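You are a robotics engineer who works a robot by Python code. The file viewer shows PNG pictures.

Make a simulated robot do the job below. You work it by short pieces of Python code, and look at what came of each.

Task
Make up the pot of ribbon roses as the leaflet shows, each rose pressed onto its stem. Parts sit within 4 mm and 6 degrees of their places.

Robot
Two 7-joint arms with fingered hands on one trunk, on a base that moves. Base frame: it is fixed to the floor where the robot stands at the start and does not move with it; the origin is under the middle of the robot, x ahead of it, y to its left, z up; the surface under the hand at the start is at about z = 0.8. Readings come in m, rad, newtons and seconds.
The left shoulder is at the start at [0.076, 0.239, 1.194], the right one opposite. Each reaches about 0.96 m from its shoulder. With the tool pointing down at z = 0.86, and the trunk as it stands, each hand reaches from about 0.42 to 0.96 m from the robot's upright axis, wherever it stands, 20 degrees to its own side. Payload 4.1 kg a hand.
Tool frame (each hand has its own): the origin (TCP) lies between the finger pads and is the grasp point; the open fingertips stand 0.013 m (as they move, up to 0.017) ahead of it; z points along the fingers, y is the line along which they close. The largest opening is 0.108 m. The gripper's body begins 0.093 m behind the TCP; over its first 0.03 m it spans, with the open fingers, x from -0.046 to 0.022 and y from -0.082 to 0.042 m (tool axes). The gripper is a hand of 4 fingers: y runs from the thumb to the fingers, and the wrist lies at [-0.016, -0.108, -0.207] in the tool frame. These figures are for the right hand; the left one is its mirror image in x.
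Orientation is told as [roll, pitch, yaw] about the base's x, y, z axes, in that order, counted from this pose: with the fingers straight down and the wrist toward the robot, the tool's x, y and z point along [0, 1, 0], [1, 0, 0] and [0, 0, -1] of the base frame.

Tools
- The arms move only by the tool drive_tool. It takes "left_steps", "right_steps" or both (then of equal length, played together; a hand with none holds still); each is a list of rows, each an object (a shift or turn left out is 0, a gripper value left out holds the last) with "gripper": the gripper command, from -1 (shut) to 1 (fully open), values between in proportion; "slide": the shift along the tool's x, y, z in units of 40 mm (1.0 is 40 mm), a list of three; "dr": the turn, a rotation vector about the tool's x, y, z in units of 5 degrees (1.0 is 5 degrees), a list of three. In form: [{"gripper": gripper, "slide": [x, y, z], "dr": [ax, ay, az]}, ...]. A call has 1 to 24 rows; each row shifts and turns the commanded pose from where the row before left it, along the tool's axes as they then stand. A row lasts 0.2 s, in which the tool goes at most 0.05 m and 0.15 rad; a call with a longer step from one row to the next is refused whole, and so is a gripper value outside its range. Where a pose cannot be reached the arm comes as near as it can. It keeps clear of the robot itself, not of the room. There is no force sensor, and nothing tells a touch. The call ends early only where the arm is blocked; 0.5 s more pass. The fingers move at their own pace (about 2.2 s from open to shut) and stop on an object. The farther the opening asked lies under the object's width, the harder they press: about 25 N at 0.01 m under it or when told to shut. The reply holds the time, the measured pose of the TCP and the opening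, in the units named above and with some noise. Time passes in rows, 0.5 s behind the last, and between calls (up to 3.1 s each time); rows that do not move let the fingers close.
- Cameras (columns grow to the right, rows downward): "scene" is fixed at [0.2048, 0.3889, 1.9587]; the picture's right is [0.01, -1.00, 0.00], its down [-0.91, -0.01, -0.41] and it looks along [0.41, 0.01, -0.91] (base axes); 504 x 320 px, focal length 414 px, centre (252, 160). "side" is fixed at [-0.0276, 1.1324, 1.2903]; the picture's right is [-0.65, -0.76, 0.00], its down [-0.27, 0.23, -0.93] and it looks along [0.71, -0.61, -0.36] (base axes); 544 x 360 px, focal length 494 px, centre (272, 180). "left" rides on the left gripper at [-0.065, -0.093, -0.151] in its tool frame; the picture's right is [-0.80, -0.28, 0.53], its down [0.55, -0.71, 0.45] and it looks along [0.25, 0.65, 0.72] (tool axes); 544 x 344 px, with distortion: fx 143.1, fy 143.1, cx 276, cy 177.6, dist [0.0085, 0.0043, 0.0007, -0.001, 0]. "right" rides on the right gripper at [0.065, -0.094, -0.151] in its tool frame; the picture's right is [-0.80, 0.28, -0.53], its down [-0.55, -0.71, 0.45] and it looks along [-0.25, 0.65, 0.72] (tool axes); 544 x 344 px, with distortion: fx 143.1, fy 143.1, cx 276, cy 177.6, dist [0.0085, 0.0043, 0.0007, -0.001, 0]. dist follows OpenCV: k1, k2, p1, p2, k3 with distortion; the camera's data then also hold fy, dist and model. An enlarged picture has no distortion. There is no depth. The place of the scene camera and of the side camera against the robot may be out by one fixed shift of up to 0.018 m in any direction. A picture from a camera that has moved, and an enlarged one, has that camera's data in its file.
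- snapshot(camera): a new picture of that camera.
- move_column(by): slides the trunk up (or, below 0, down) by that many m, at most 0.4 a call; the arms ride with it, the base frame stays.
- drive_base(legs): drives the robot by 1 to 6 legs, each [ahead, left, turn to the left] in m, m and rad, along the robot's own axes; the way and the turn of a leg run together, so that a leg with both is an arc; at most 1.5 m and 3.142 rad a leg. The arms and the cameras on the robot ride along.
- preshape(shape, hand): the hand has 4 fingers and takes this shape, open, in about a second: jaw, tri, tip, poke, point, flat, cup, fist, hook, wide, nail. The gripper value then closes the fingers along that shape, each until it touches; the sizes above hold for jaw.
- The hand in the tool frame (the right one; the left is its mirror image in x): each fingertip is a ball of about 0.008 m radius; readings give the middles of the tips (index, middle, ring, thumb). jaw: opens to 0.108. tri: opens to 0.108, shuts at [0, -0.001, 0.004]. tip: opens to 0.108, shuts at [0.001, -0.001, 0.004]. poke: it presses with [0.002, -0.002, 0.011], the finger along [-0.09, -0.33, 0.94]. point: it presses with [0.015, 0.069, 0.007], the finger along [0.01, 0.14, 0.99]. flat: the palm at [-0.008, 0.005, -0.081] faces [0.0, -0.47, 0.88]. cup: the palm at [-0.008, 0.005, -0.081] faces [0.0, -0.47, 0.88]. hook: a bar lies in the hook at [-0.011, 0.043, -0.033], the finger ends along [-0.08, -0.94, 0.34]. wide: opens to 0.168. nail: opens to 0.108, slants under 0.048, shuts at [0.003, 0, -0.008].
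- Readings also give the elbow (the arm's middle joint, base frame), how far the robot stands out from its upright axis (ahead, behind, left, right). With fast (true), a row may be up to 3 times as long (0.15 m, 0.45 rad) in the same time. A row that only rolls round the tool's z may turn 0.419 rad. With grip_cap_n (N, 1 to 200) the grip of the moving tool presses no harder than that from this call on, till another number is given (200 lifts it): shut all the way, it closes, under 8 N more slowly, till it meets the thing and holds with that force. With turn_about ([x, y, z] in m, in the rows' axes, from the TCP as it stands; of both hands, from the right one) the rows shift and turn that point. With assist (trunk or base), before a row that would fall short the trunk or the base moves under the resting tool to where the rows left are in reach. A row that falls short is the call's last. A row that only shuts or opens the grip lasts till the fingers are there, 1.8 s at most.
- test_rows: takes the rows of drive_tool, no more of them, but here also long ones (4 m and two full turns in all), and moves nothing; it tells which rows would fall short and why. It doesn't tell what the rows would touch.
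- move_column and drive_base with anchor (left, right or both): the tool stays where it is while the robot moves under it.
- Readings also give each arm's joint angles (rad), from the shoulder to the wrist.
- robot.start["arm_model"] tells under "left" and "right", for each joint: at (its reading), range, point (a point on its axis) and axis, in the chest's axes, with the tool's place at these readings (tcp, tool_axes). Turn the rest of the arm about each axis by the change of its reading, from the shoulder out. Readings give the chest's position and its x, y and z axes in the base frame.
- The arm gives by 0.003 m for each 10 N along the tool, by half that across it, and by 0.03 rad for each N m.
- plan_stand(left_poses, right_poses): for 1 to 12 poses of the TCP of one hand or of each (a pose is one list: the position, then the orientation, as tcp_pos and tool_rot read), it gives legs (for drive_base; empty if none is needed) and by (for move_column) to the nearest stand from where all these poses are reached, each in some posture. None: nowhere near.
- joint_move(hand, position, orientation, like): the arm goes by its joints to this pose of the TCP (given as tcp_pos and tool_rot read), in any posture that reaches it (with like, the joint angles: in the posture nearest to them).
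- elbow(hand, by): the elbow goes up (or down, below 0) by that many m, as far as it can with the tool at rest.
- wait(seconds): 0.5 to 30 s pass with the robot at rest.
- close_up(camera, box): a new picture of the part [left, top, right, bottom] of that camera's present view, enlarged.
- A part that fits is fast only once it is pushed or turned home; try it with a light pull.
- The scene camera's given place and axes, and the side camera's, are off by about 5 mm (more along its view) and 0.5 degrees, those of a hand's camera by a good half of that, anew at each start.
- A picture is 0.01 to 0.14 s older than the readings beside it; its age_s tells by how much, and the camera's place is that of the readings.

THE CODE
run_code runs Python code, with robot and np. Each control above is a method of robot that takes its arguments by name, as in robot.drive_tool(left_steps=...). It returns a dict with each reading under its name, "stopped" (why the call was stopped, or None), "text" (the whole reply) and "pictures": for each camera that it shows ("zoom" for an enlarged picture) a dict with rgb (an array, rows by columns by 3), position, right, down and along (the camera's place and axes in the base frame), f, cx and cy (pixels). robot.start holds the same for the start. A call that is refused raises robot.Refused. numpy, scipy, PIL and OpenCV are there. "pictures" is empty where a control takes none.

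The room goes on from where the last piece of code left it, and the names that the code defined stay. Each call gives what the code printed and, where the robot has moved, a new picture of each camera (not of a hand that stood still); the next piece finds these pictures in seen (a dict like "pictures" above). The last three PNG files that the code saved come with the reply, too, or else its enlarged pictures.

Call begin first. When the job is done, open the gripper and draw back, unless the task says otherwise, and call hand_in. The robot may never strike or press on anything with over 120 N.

Request:
begin()

```text
The code runs in /workdir/runs/start0.
time: 0.0
left_tcp_pos: [0.5014, 0.4513, 1.1276]
left_tool_rot: [0.0, 0.003, -0.001]
left_opening: 0.1076
left_shape: jaw
left_fingertips: [[-0.0091, 0.0617, 0.0042], [0.0103, 0.0618, 0.0045], [0.028, 0.0619, 0.0001], [0.0072, -0.0617, 0.0018]]
left_joint angles: [0.251, 1.372, 0.298, 2.302, 1.328, -1.632, 0.721]
left_elbow: [0.1464, 0.6112, 1.14]
right_tcp_pos: [0.5594, -0.0579, 1.1002]
right_tool_rot: [-0.001, 0.002, -0.003]
right_opening: 0.1079
right_shape: jaw
right_fingertips: [[0.0087, 0.0608, 0.0046], [-0.0107, 0.0624, 0.0038], [-0.027, 0.061, 0.0004], [-0.0067, -0.0612, 0.0019]]
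right_joint angles: [1.538, 0.866, -1.014, 1.965, -1.983, 1.667, -1.787]
right_elbow: [0.4277, -0.4074, 1.2686]
trunk travel left (down, up): [-0.7, 0.24]
robot x, y, heading: [0.0014, -0.0019, -0.003]
stands out: [0.641, 0.289, 0.694, 0.474]
chest position: [0.0041, 0.0019, 1.1929]
chest axes: [[1.0, 0.0, -0.0035], [0.0, 1.0, -0.0014], [0.0035, 0.0014, 1.0]]
at 0 s; pictures: scene, right, left, side
```

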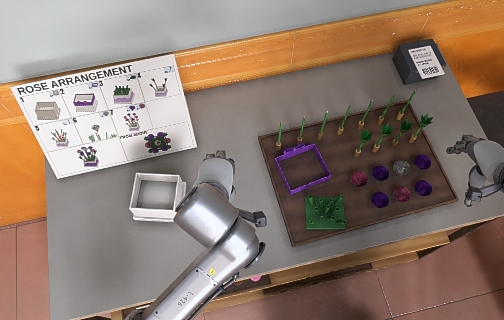

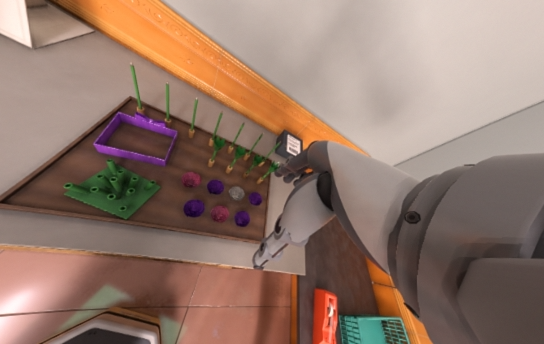

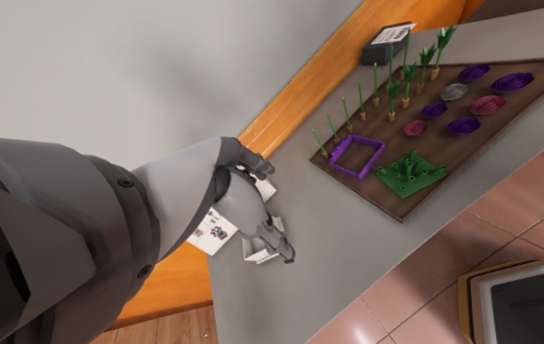

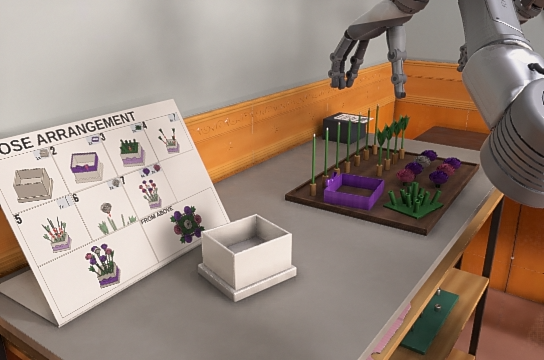

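```python
from PIL import Image
import numpy as np
def save(p,name,scale=1):
    im=Image.fromarray(np.asarray(p['rgb']).astype(np.uint8))
    if scale!=1: im=im.resize((int(im.width*scale),int(im.height*scale)),Image.LANCZOS)
    im.save(name)
r=robot.close_up(camera='scene',box=[5,45,205,185]); p=r['pictures']['zoom']; save(p,'a.png'); print(p['rgb'].shape, {k:v for k,v in p.items() if k!='rgb'})
r=robot.close_up(camera='side',box=[0,90,240,330]); save(r['pictures']['zoom'],'b.png')
r=robot.close_up(camera='scene',box=[250,80,470,250]); save(r['pictures']['zoom'],'c.png')
print(robot.start.keys())
print(robot.start['arm_model'])
```

```text
(320, 504, 3) {'position': array([0.2048, 0.3889, 1.9587]), 'right': array([ 0.0138, -0.9999,  0.    ]), 'down': array([-0.9115, -0.0126, -0.4111]), 'along': array([ 0.4111,  0.0057, -0.9116]), 'f': 947.0, 'cx': 576.0, 'cy': 262.9, 'age_s': 0.142}
dict_keys(['stopped', 'text', 'time', 'left_tcp_pos', 'left_tool_rot', 'left_opening', 'left_shape', 'left_fingertips', 'left_joint angles', 'left_elbow', 'right_tcp_pos', 'right_tool_rot', 'right_opening', 'right_shape', 'right_fingertips', 'right_joint angles', 'right_elbow', 'trunk travel left (down, up)', 'robot x, y, heading', 'stands out', 'chest position', 'chest axes', 'pictures', 'arm_model'])
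{'left': {'at': [0.25185, 1.37148, 0.29828, 2.30261, 1.3282, -1.63136, 0.72134], 'range': [[-1.15192, 2.96706], [-0.40143, 2.56563], [-2.56563, 2.56563], [0.03491, 2.51327], [-2.86234, 2.86234], [-2.00713, 2.00713], [-3.00197, 3.00197]], 'point': [[0.0658, 0.164, 0.0008], [0.0712, 0.2374, 0.0015], [0.085, 0.3495, -0.0193], [0.1443, 0.6108, -0.052], [0.2243, 0.5637, 0.0075], [0.3841, 0.4645, 0.1463], [0.4174, 0.4646, 0.1026]], 'axis': [[0.001, -0.9549, -0.2968], [0.9676, -0.074, 0.2413], [-0.12, -0.976, 0.1818], [0.4967, -0.2176, -0.8402], [-0.5593, 0.66, -0.5016], [-0.5249, -0.7503, -0.4019], [-0.6065, -0.0016, 0.7951]], 'slides': [False, False, False, False, False, False, False], 'tcp': [0.4935, 0.4487, -0.06], 'tool_axes': [[-0.0002, 1.0, 0.0019], [1.0, 0.0002, 0.0059], [0.0059, 0.0019, -1.0]]}, 'right': {'at': [1.53694, 0.86533, -1.01491, 1.96489, -1.98322, 1.66661, -1.78722], 'range': [[-1.15192, 2.96706], [-0.40143, 2.56563], [-2.56563, 2.56563], [0.03491, 2.51327], [-2.86234, 2.86234], [-2.00713, 2.00713], [-3.00197, 3.00197]], 'point': [[0.0658, -0.1673, 0.0003], [0.0875, -0.2347, 0.0204], [0.1844, -0.2945, 0.0357], [0.4253, -0.4076, 0.0802], [0.4674, -0.31, 0.1093], [0.4418, -0.0777, 0.1173], [0.4752, -0.0777, 0.0736]], 'axis': [[-0.001, -0.9557, 0.2942], [-0.0306, -0.294, -0.9553], [0.8435, -0.5204, 0.1332], [-0.257, -0.1733, 0.9507], [0.1117, 0.9719, 0.2073], [-0.7764, 0.2155, -0.5922], [0.6067, 0.0014, -0.7949]], 'slides': [False, False, False, False, False, False, False], 'tcp': [0.5513, -0.0612, -0.089], 'tool_axes': [[-0.0002, 1.0, 0.0016], [1.0, 0.0002, 0.0061], [0.0061, 0.0016, -1.0]]}}
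at 0 s; pictures: a.png, b.png, c.png
```

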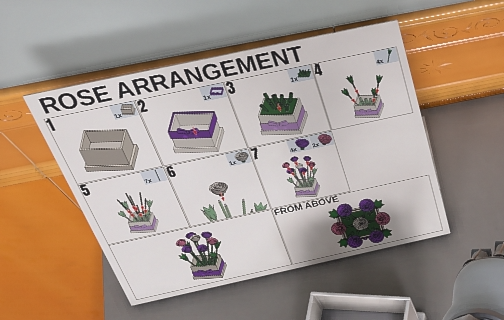

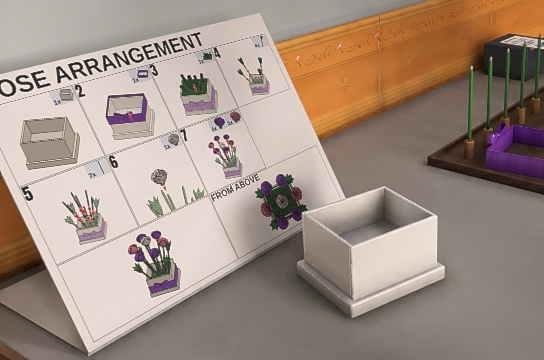

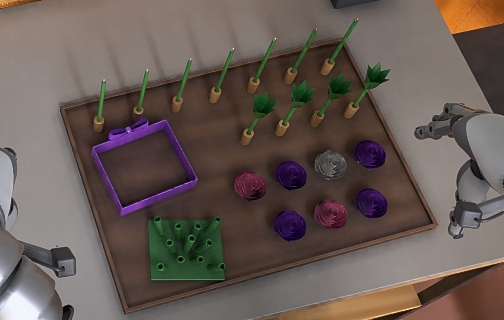

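```python
def zoom(cam,box,name=None,scale=1):
    r=robot.close_up(camera=cam,box=box); p=r['pictures']['zoom']
    if name: save(p,name,scale)
    return p
zoom('scene',[18,72,102,125],'a.png',2)
zoom('scene',[96,58,180,111],'b.png',2)
zoom('scene',[112,112,196,165],'c.png',2)
```

```text
at 0 s; pictures: a.png, b.png, c.png
```

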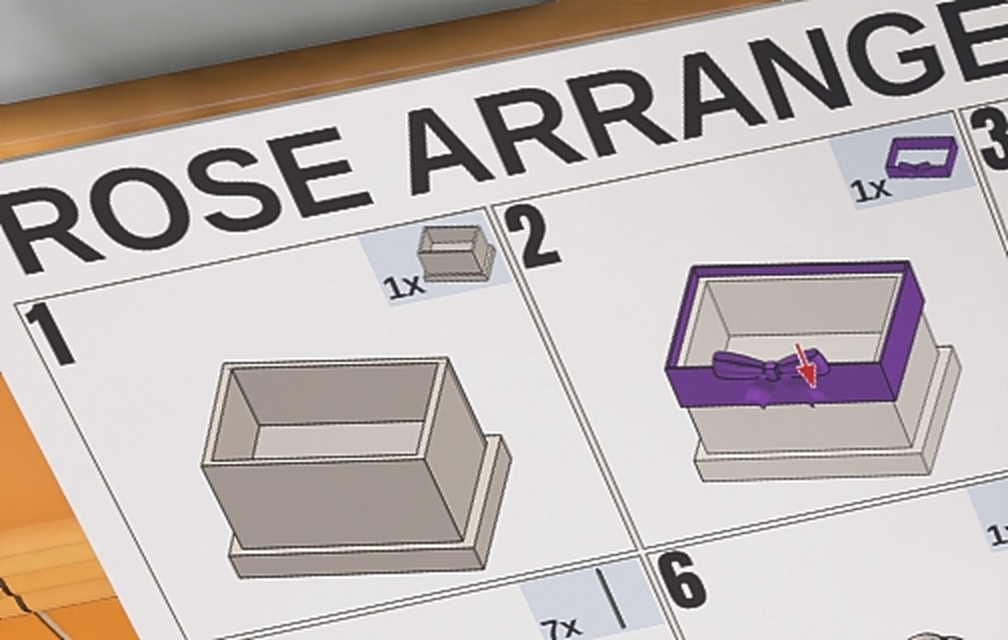

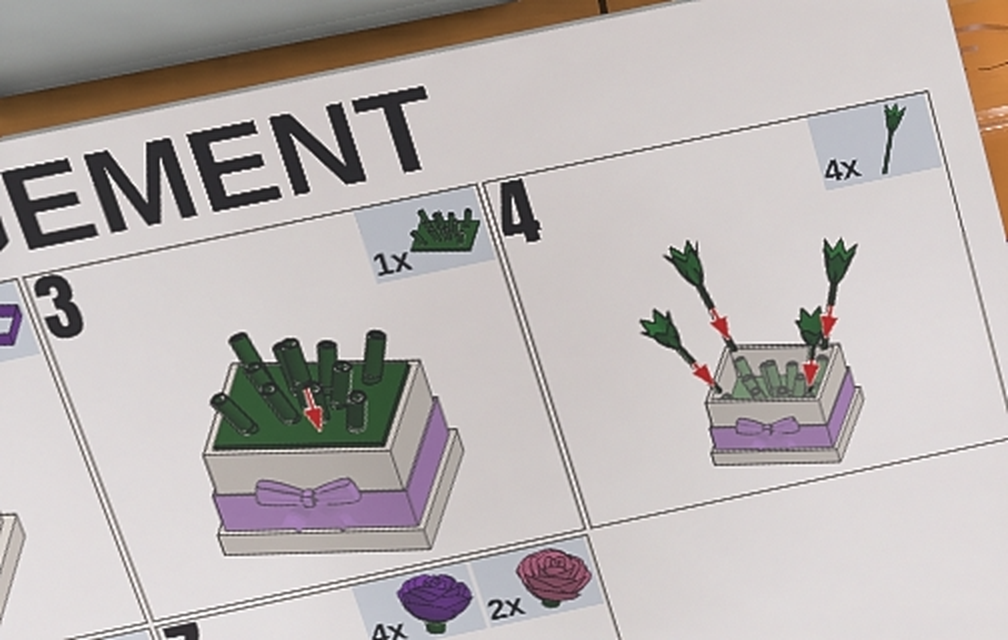

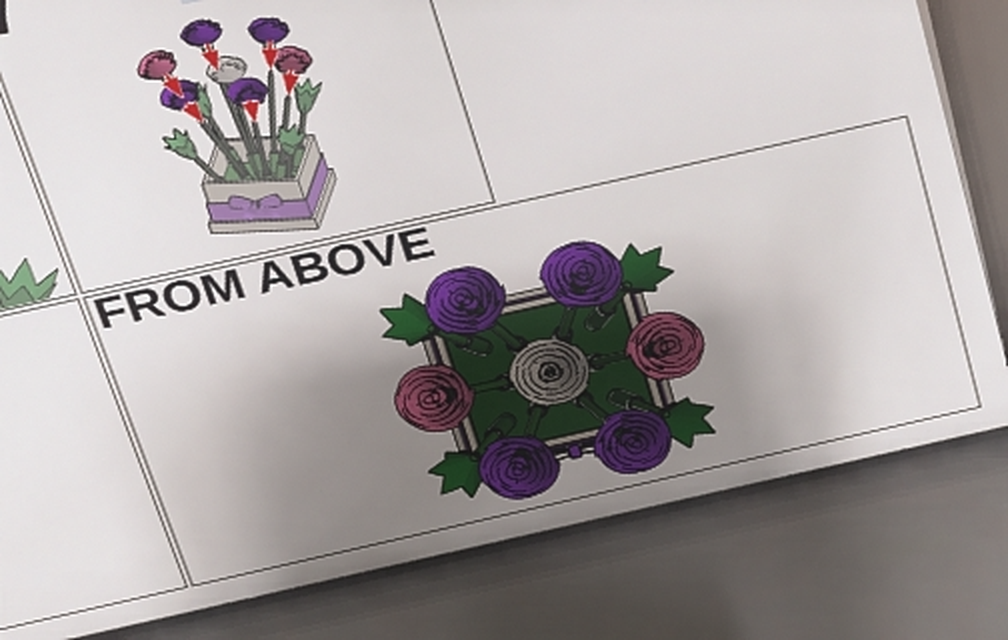

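```python
zoom('scene',[35,103,119,156],'a.png',2)
zoom('scene',[75,90,159,143],'b.png',2)
zoom('scene',[50,128,134,181],'c.png',2)
```

```text
at 0 s; pictures: a.png, b.png, c.png
```

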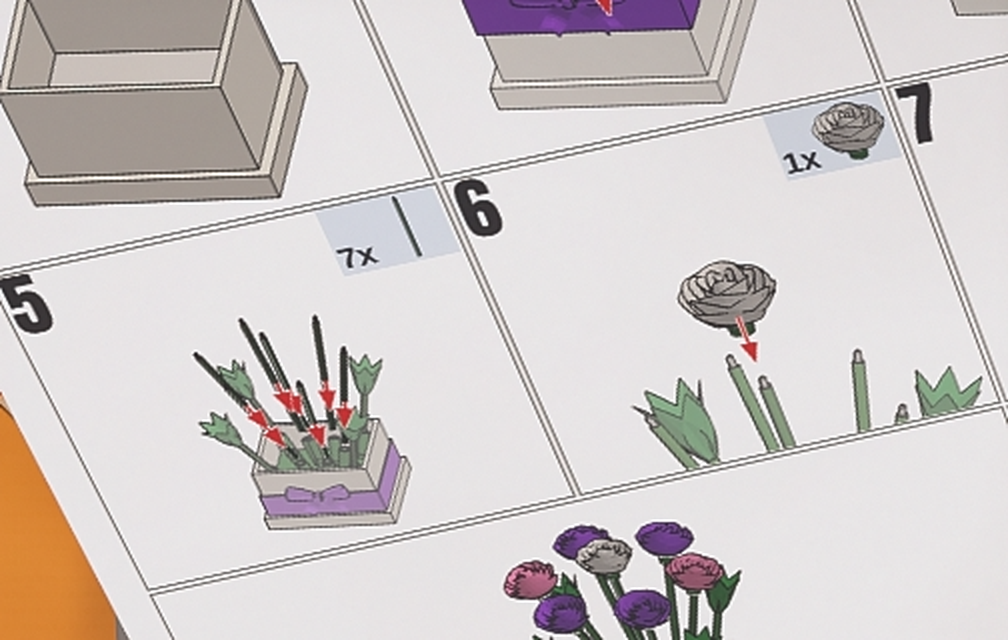

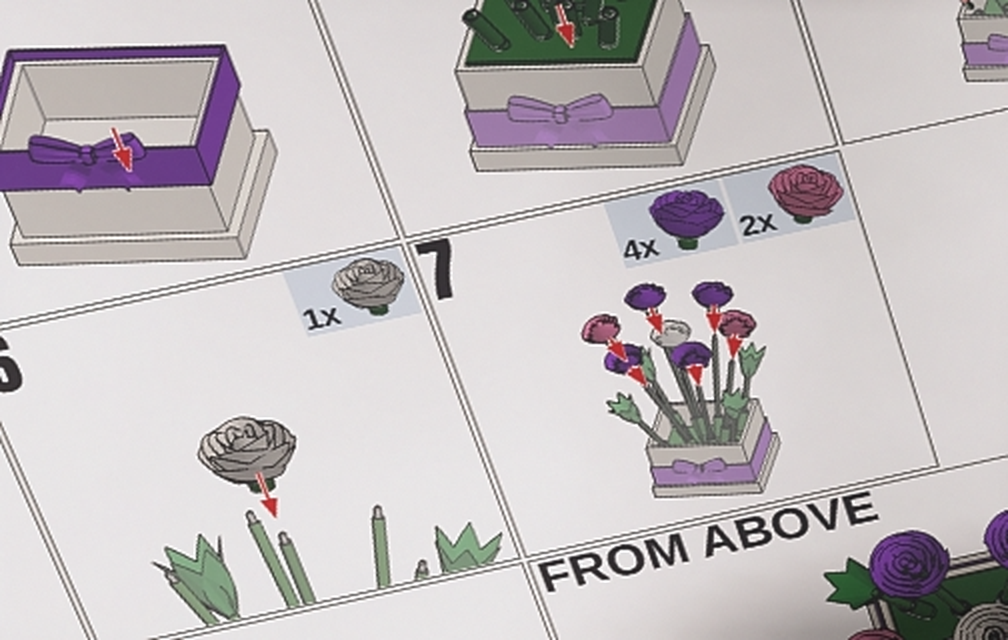

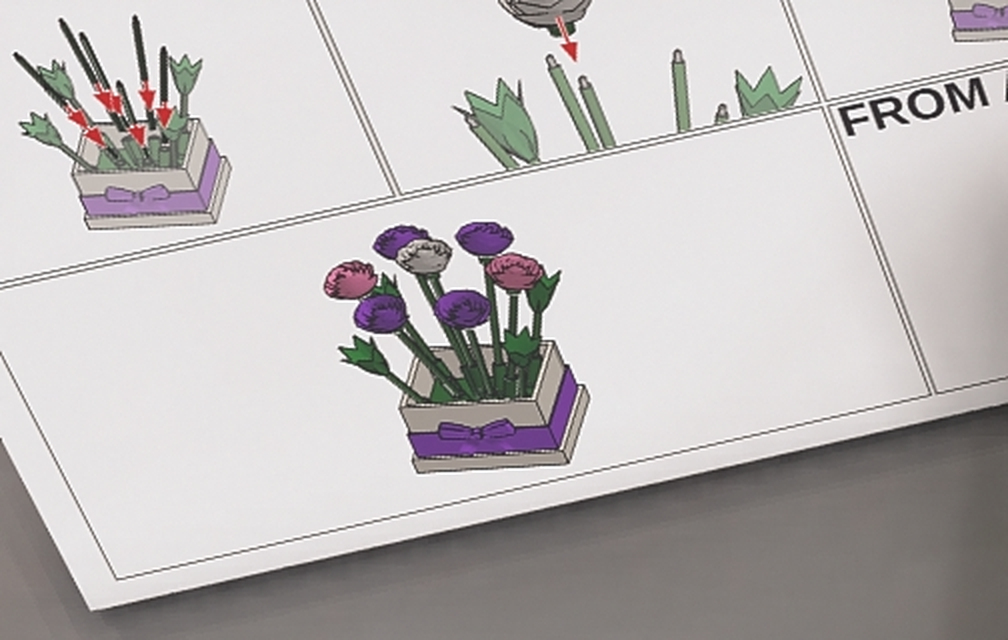

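```python
zoom('scene',[285,185,369,238],'a.png',2)
zoom('scene',[265,140,349,200],'b.png',2)
zoom('side',[375,165,465,225],'c.png',2)
```

```text
at 0 s; pictures: a.png, b.png, c.png
```

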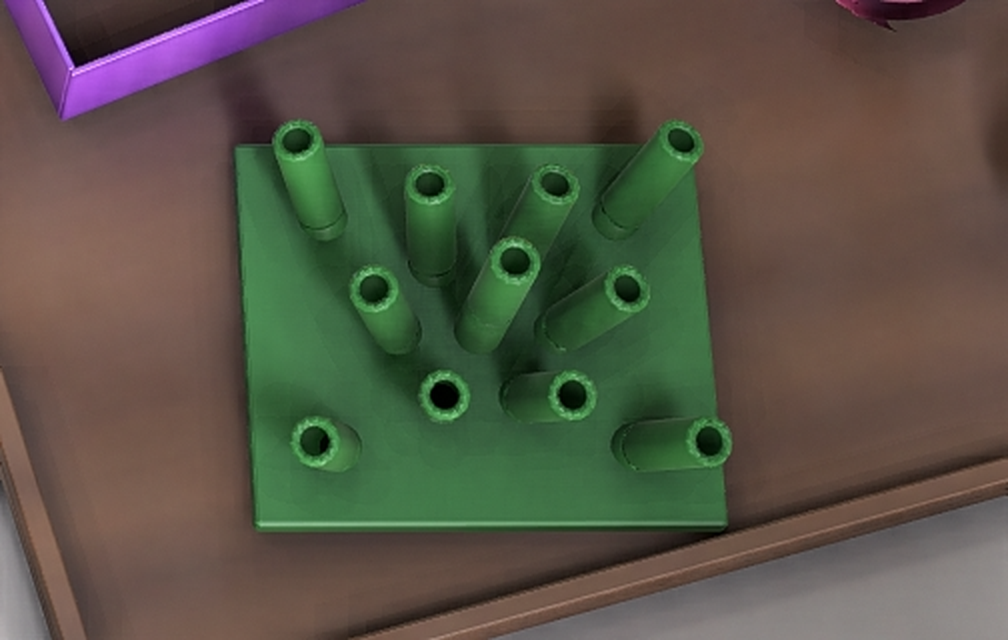

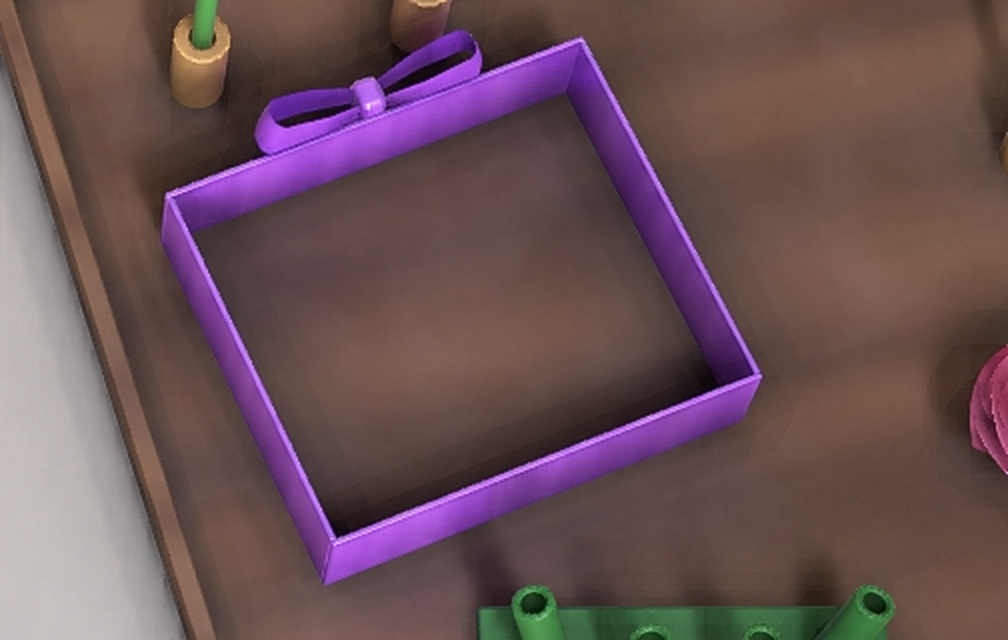

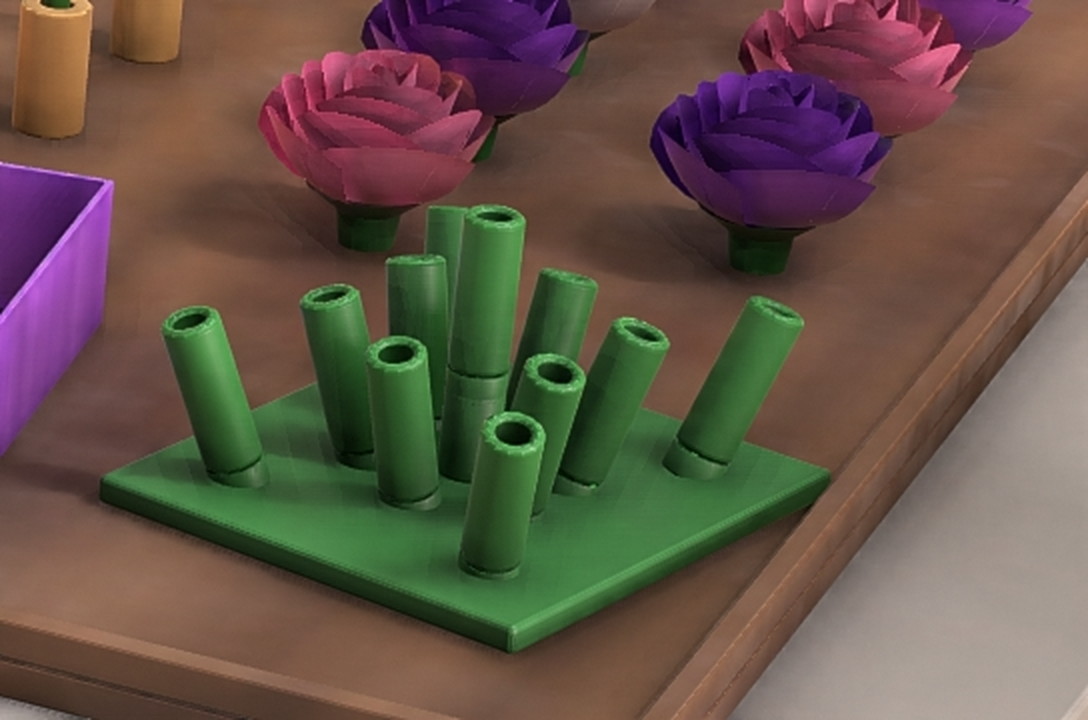

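```python
zoom('scene',[345,110,445,215],'a.png',2)
zoom('side',[295,100,425,215],'b.png',2)
zoom('scene',[115,165,199,228],'c.png',2)
```

```text
at 0 s; pictures: a.png, b.png, c.png
```

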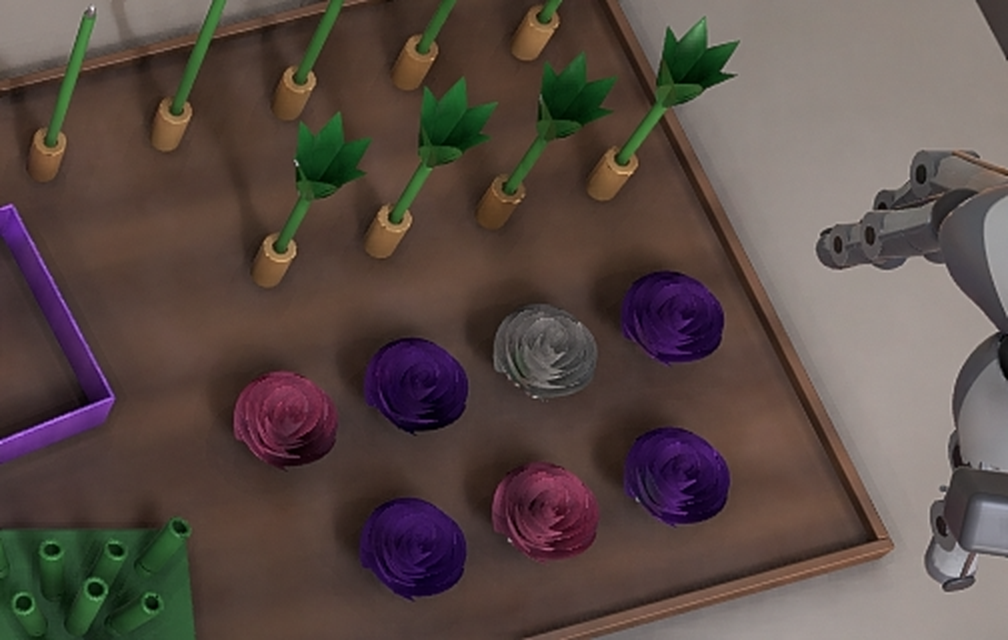

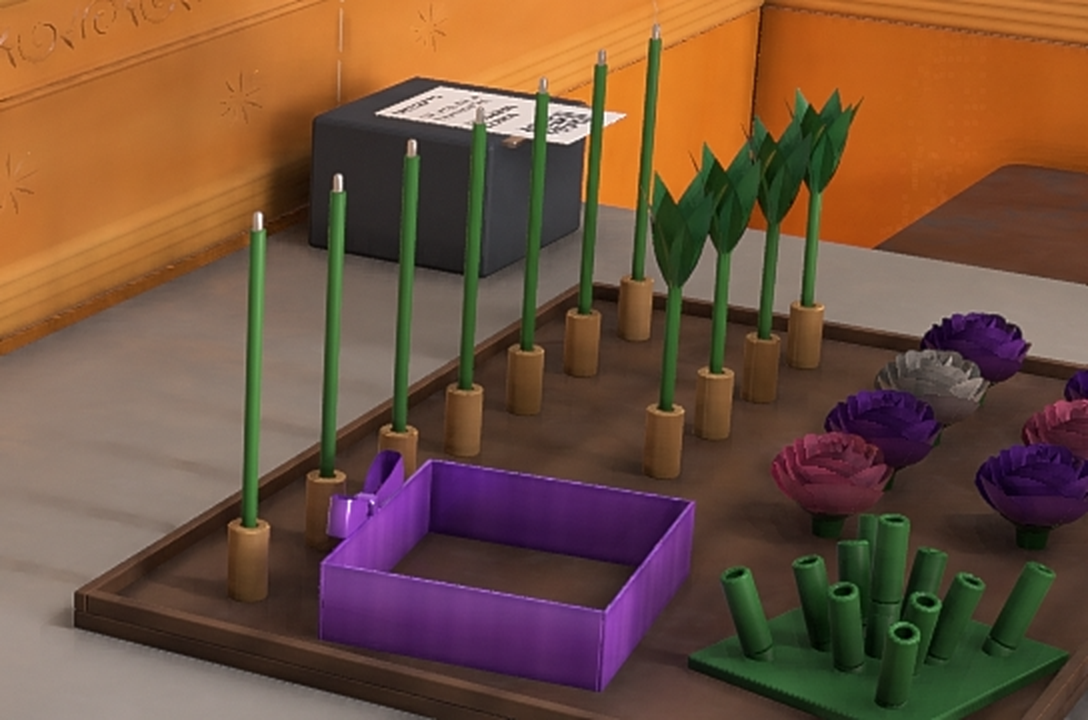

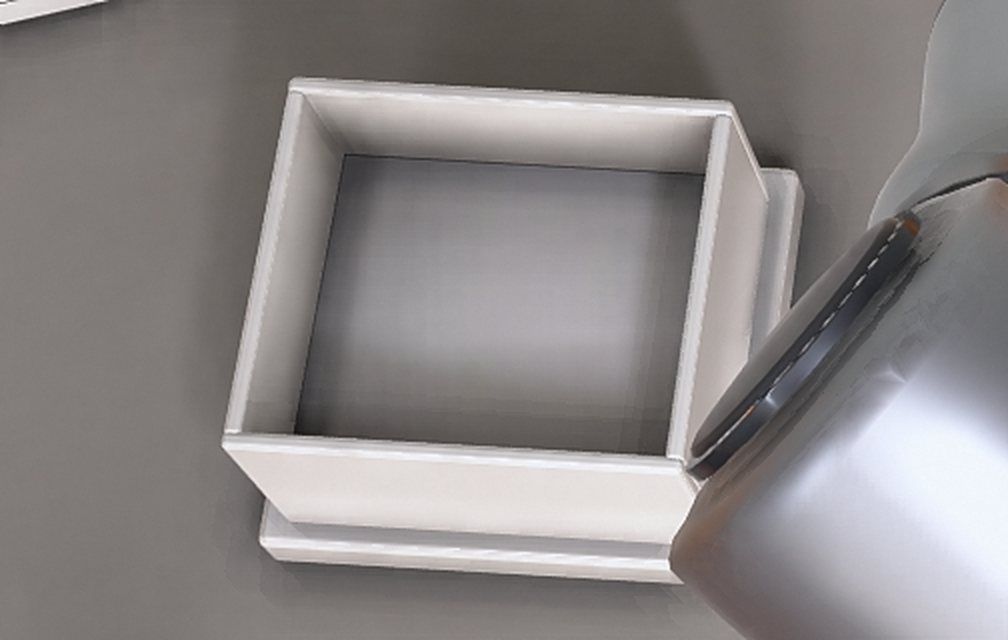

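```python
import time, cv2
from scipy.spatial.transform import Rotation as Rot
np.set_printoptions(precision=4,suppress=True,linewidth=160)
R0=np.array([[0,1,0],[1,0,0],[0,0,-1.]]).T
def rpy2R(r): return Rot.from_euler('xyz',r).as_matrix()@R0
def R2rpy(R): return Rot.from_matrix(R@R0.T).as_euler('xyz')
t0=time.time()
rs=[robot.wait(seconds=0.5) for i in range(8)]
print(time.time()-t0)
for k in ['time','left_tcp_pos','left_tool_rot','right_tcp_pos','right_tool_rot','left_joint angles','robot x, y, heading','chest position','left_opening']:
    a=np.array([r[k] for r in rs]); print(k,a.mean(0),a.std(0))
print(rs[-1]['text'])
print(repr(rs[-1]['left_tcp_pos']),repr(rs[-1]['left_tool_rot']))
for i in range(4):
    r=robot.snapshot(camera='left'); p=r['pictures']['left']; print({k:v for k,v in p.items() if k!='rgb'})
print(r.keys()); print(r['text'])
```

```text
2.796215534210205
time 2.2874999999999996 1.1868419229198133
left_tcp_pos [0.5018 0.4514 1.1274] [0. 0. 0.]
left_tool_rot [-0.002  0.003 -0.001] [0. 0. 0.]
right_tcp_pos [ 0.5596 -0.0578  1.1004] [0. 0. 0.]
right_tool_rot [-0.001  0.002 -0.003] [0. 0. 0.]
left_joint angles [ 0.253  1.372  0.297  2.3    1.328 -1.63   0.721] [0. 0. 0. 0. 0. 0. 0.]
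robot x, y, heading [ 0.0014 -0.0019 -0.003 ] [0. 0. 0.]
chest position [0.0041 0.002  1.1929] [0. 0. 0.]
left_opening 0.1076 0.0
time: 4.1
left_tcp_pos: [0.5018, 0.4514, 1.1274]
left_tool_rot: [-0.002, 0.003, -0.001]
left_opening: 0.1076
left_shape: jaw
left_fingertips: [[-0.0091, 0.0617, 0.0042], [0.0103, 0.0618, 0.0045], [0.028, 0.0619, 0.0001], [0.0072, -0.0617, 0.0018]]
left_joint angles: [0.253, 1.372, 0.297, 2.3, 1.328, -1.63, 0.721]
left_elbow: [0.1486, 0.6116, 1.1369]
right_tcp_pos: [0.5596, -0.0578, 1.1004]
right_tool_rot: [-0.001, 0.002, -0.003]
right_opening: 0.1079
right_shape: jaw
right_fingertips: [[0.0087, 0.0608, 0.0046], [-0.0107, 0.0624, 0.0038], [-0.027, 0.061, 0.0004], [-0.0067, -0.0612, 0.0019]]
right_joint angles: [1.538, 0.864, -1.016, 1.963, -1.983, 1.667, -1.789]
right_elbow: [0.4264, -0.4049, 1.2695]
trunk travel left (down, up): [-0.7, 0.24]
robot x, y, heading: [0.0014, -0.0019, -0.003]
stands out: [0.641, 0.289, 0.694, 0.474]
chest position: [0.0041, 0.002, 1.1929]
chest axes: [[1.0, 0.0, -0.0035], [0.0, 1.0, -0.0014], [0.0035, 0.0014, 1.0]]
[0.5018, 0.4514, 1.1274] [-0.002, 0.003, -0.001]
{'position': array([0.4093, 0.3866, 1.2786]), 'right': array([-0.2835, -0.7986, -0.5309]), 'down': array([-0.7073,  0.5479, -0.4466]), 'along': array([ 0.6476,  0.2489, -0.7202]), 'f': 143.1, 'cx': 276.0, 'cy': 177.6, 'fy': 143.1, 'dist': array([ 0.0085,  0.0043,  0.0007, -0.001 ,  0.    ]), 'model': 'radial', 'age_s': 0.131}
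{'position': array([0.4093, 0.3866, 1.2786]), 'right': array([-0.2835, -0.7986, -0.5309]), 'down': array([-0.7073,  0.5479, -0.4466]), 'along': array([ 0.6476,  0.2489, -0.7202]), 'f': 143.1, 'cx': 276.0, 'cy': 177.6, 'fy': 143.1, 'dist': array([ 0.0085,  0.0043,  0.0007, -0.001 ,  0.    ]), 'model': 'radial', 'age_s': 0.131}
{'position': array([0.4093, 0.3866, 1.2786]), 'right': array([-0.2835, -0.7986, -0.5309]), 'down': array([-0.7073,  0.5479, -0.4466]), 'along': array([ 0.6476,  0.2489, -0.7202]), 'f': 143.1, 'cx': 276.0, 'cy': 177.6, 'fy': 143.1, 'dist': array([ 0.0085,  0.0043,  0.0007, -0.001 ,  0.    ]), 'model': 'radial', 'age_s': 0.131}
{'position': array([0.4093, 0.3866, 1.2786]), 'right': array([-0.2835, -0.7986, -0.5309]), 'down': array([-0.7073,  0.5479, -0.4466]), 'along': array([ 0.6476,  0.2489, -0.7202]), 'f': 143.1, 'cx': 276.0, 'cy': 177.6, 'fy': 143.1, 'dist': array([ 0.0085,  0.0043,  0.0007, -0.001 ,  0.    ]), 'model': 'radial', 'age_s': 0.131}
dict_keys(['stopped', 'text', 'taken', 'pictures'])
taken
at 4 s; pictures: scene, side
```

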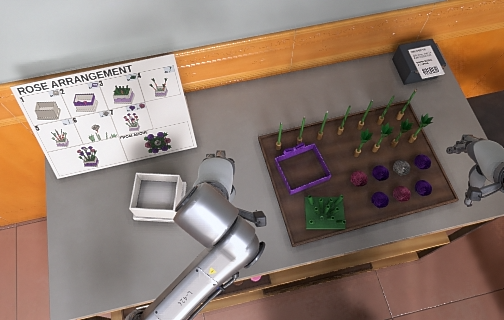

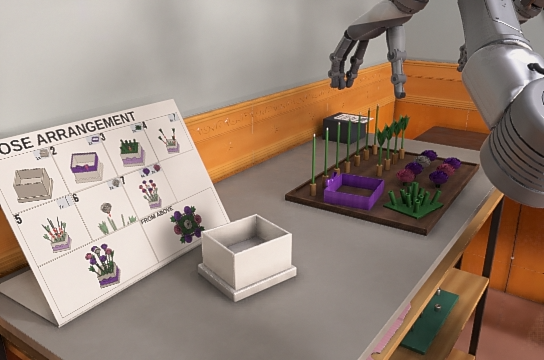

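```python
def ray(p,uv):
    u,v=uv
    x=(u-p['cx'])/p['f']; y=(v-p['cy'])/p.get('fy',p['f'])
    if p.get('dist') is not None and np.any(p['dist']):
        K=np.array([[p['f'],0,p['cx']],[0,p.get('fy',p['f']),p['cy']],[0,0,1]])
        x,y=cv2.undistortPoints(np.array([[[u,v]]],float),K,np.array(p['dist'],float))[0,0]
    d=x*np.array(p['right'])+y*np.array(p['down'])+np.array(p['along'])
    return np.array(p['position'],float),d/np.linalg.norm(d)
def proj(p,X):
    X=np.atleast_2d(X)-p['position']
    z=X@p['along']; x=X@p['right']/z; y=X@p['down']/z
    if p.get('dist') is not None and np.any(p['dist']):
        k1,k2,p1,p2,k3=p['dist']; r2=x*x+y*y; g=1+k1*r2+k2*r2**2+k3*r2**3
        x,y=x*g+2*p1*x*y+p2*(r2+2*x*x), y*g+p1*(r2+2*y*y)+2*p2*x*y
    return np.stack([p['cx']+p['f']*x,p['cy']+p.get('fy',p['f'])*y],-1)
def tri(obs):
    A=np.zeros((3,3)); b=np.zeros(3); rr=[]
    for p,uv in obs:
        o,d=ray(p,uv); M=np.eye(3)-np.outer(d,d); A+=M; b+=M@o; rr.append((o,M))
    X=np.linalg.solve(A,b)
    return X,max(np.linalg.norm(M@(X-o)) for o,M in rr)
def onz(p,uv,z):
    o,d=ray(p,uv); return o+d*(z-o[2])/d[2]
def h(u,v,s=2): return ((u+.5)/s-.5,(v+.5)/s-.5)
Z={}
Z['sc_ins']=zoom('scene',[285,185,369,238]); Z['sc_rib']=zoom('scene',[265,140,349,200]); Z['sd_ins']=zoom('side',[375,165,465,225])
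Z['sc_ros']=zoom('scene',[345,110,445,215]); Z['sd_st']=zoom('side',[295,100,425,215]); Z['sc_pot']=zoom('scene',[115,165,199,228])
Z['sd_pot']=zoom('side',[185,205,305,310],'a.png',2); Z['sc_st']=zoom('scene',[265,80,435,165],'b.png',2)
# insert: scene <-> side
pairs={'FL':((296,139),(191,319)),'FR':((679,141),(444,208)),'NL':((315,441),(513,432)),'NR':((709,441),(777,309)),
'C':((515,259),(494,215)),'hL':((374,288),(396,352)),'hR':((626,288),(568,275)),'hFL':((430,185),(330,295)),'hFR':((554,185),(416,260)),'hNL':((444,395),(554,371)),'hNR':((573,395),(640,330))}
for k,(a,b) in pairs.items():
    print(k,*tri([(Z['sc_ins'],h(*a)),(Z['sd_ins'],h(*b))]))
for k,(a,b) in {'cFL':((236,145),(101,480)),'cNL':((255,521),(513,628)),'cNR':((727,521),(830,470))}.items():
    print(k,*tri([(Z['sc_ins'],h(*a)),(Z['sd_ins'],h(*b))]))
for k,(a,b) in {'rFL':((166,194),(322,563)),'rFR':((583,39),(431,461)),'rNR':((761,376),(695,502)),'rNL':((331,542),(605,612)),'rNLb':((325,584),(600,690))}.items():
    print(k,*tri([(Z['sc_rib'],h(*a)),(Z['sd_st'],h(*b))]))
```

```text
FL [0.5956 0.2344 0.857 ] 0.004001565432522696
FR [0.5981 0.1453 0.8564] 0.005566562994347573
NL [0.5235 0.2332 0.8566] 0.004434324948223672
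NR [0.5248 0.1434 0.857 ] 0.004522361298751625
C [0.5606 0.1888 0.8773] 0.004265008607510151
hL [0.5599 0.218  0.857 ] 0.004355284922205088
hR [0.5607 0.1599 0.8574] 0.0044748679748684
hFL [0.5851 0.2038 0.8571] 0.004401168249780352
hFR [0.5855 0.1748 0.8569] 0.0043770556788262135
hNL [0.5347 0.2033 0.857 ] 0.004528124280000547
hNR [0.5352 0.1739 0.8574] 0.004673285481602318
cFL [0.6061 0.244  0.8224] 0.004060506622899616
cNL [0.5132 0.2432 0.8237] 0.004058715923229565
cNR [0.5152 0.1331 0.8233] 0.0043942149229640095
rFL [0.7153 0.3293 0.8494] 0.0035610256880362436
rFR [0.7655 0.2118 0.8484] 0.0038333565842051543
rNR [0.6639 0.1685 0.8491] 0.003999410612595935
rNL [0.6141 0.2864 0.85  ] 0.003886755571678815
rNLb [0.6137 0.2855 0.8186] 0.00430817650601662
at 4 s; pictures: a.png, b.png
```

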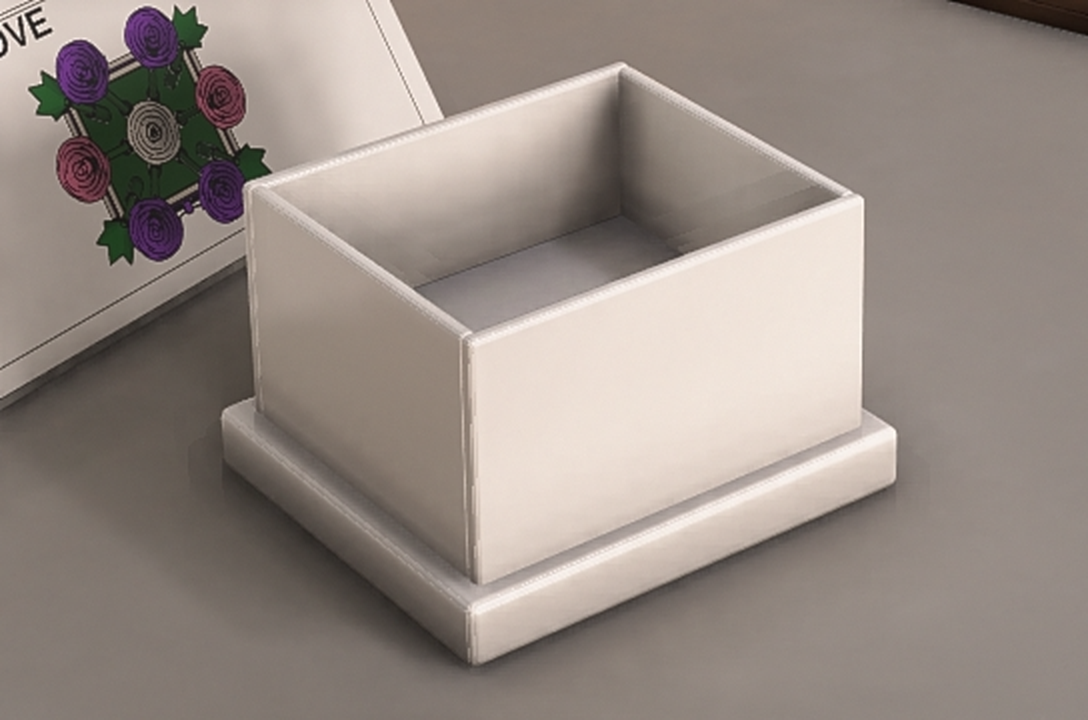

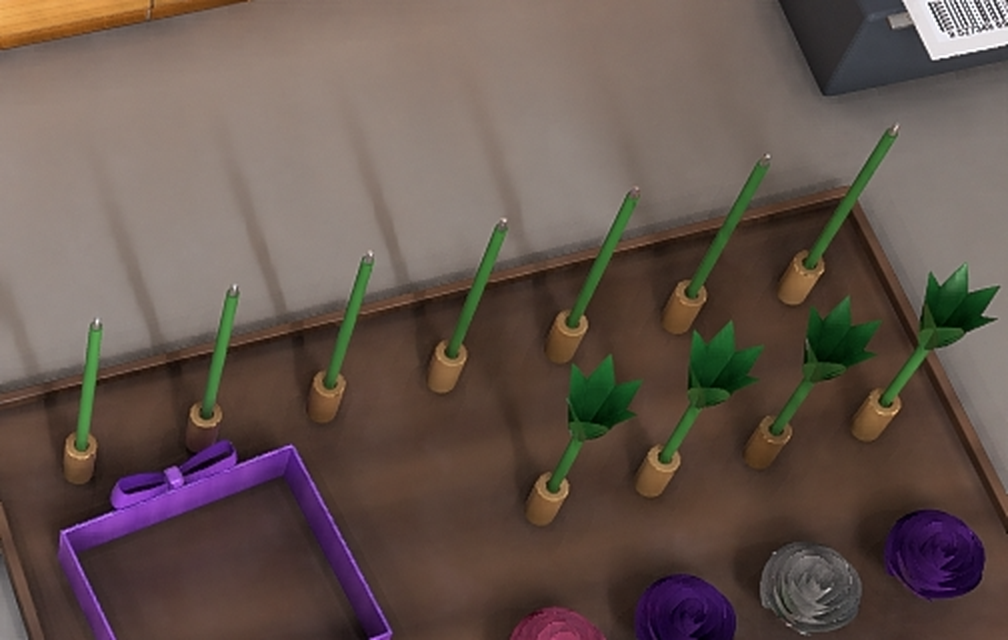

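```python
for k,(a,b) in {'pFL':((291,79),(246,186)),'pFR':((732,101),(622,64)),'pNL':((223,443),(473,341)),'pNR':((686,466),(863,198)),'floorFR':((715,174),(622,214)),'baseNL':((260,540),(474,606))}.items():
    print(k,*tri([(Z['sc_pot'],h(*a)),(Z['sd_pot'],h(*b))]))
tops=[((97,321),(258,213)),((234,287),(337,175)),((369,254),(412,140)),((503,221),(479,108)),((636,190),(543,79)),((766,158),(602,51)),((895,127),(657,26))]
hold=[((81,444),(249,524)),((205,414),(327,475)),((329,383),(398,429)),((450,352),(464,388)),((571,323),(526,348)),((690,293),(583,312)),((807,263),(637,279))]
for a,b in tops+hold: print(*tri([(Z['sc_st'],h(*a)),(Z['sd_st'],h(*b))]))
for a,b in [((552,485),(665,408)),((662,458),(715,371)),((773,428),(762,337)),((883,401),(807,305))]: print('leaf holder',*tri([(Z['sc_st'],h(*a)),(Z['sd_st'],h(*b))]))
print('leaf base',*tri([(Z['sc_st'],h(578,436)),(Z['sd_st'],h(676,287))]))
print('leaf tip',*tri([(Z['sc_st'],h(610,355)),(Z['sd_st'],h(657,170))]))
print('rose',*tri([(Z['sc_ros'],h(288,413)),(Z['sd_ins'],h(390,65))]))
zoom('side',[310,0,430,110],'a.png',2)
zoom('right',[220,110,400,290],'b.png',2)
zoom('left',[180,110,360,290],'c.png',2)
```

```text
pFL [0.6434 0.7191 0.8944] 0.0022630907124235756
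pFR [0.6394 0.5982 0.8936] 0.0027554492059998644
pNL [0.5395 0.7235 0.8954] 0.0025603805072863905
pNR [0.5363 0.6017 0.8932] 0.003301863984223422
floorFR [0.6315 0.6074 0.8543] 0.0007961667015139554
baseNL [0.5326 0.7302 0.8292] 0.0027747000420529477
[0.765  0.319  0.9738] 0.0036213780721816003
[0.7841 0.2555 0.9738] 0.003834165469015155
[0.8024 0.192  0.974 ] 0.0036744464092890493
[0.8215 0.1283 0.9738] 0.003917107905373855
[0.8398 0.0642 0.9735] 0.004092437056080837
[0.8582 0.0008 0.9739] 0.003993643230038946
[ 0.8766 -0.063   0.9736] 0.003971064651876496
[0.7649 0.3189 0.8479] 0.003483301493744193
[0.783  0.2557 0.848 ] 0.0036676045538260845
[0.802  0.1918 0.8479] 0.003997898785887644
[0.821  0.1284 0.8475] 0.003830656867358767
[0.839  0.0648 0.8481] 0.004214481221244154
[0.8578 0.0012 0.848 ] 0.004251400472882788
[ 0.8765 -0.0624  0.8478] 0.0038787322049028293
leaf holder [0.7457 0.0829 0.8478] 0.003942197559854186
leaf holder [0.7616 0.0263 0.8484] 0.004263798708132632
leaf holder [ 0.7794 -0.0321  0.8479] 0.0040266483320307725
leaf holder [ 0.7958 -0.0901  0.8478] 0.004200251143156555
leaf base [0.7452 0.0831 0.9029] 0.003709421068028132
leaf tip [0.7641 0.0778 0.9496] 0.00370754925087141
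rose [0.6527 0.0897 0.8598] 0.0036605534844119858
at 4 s; pictures: a.png, b.png, c.png
```

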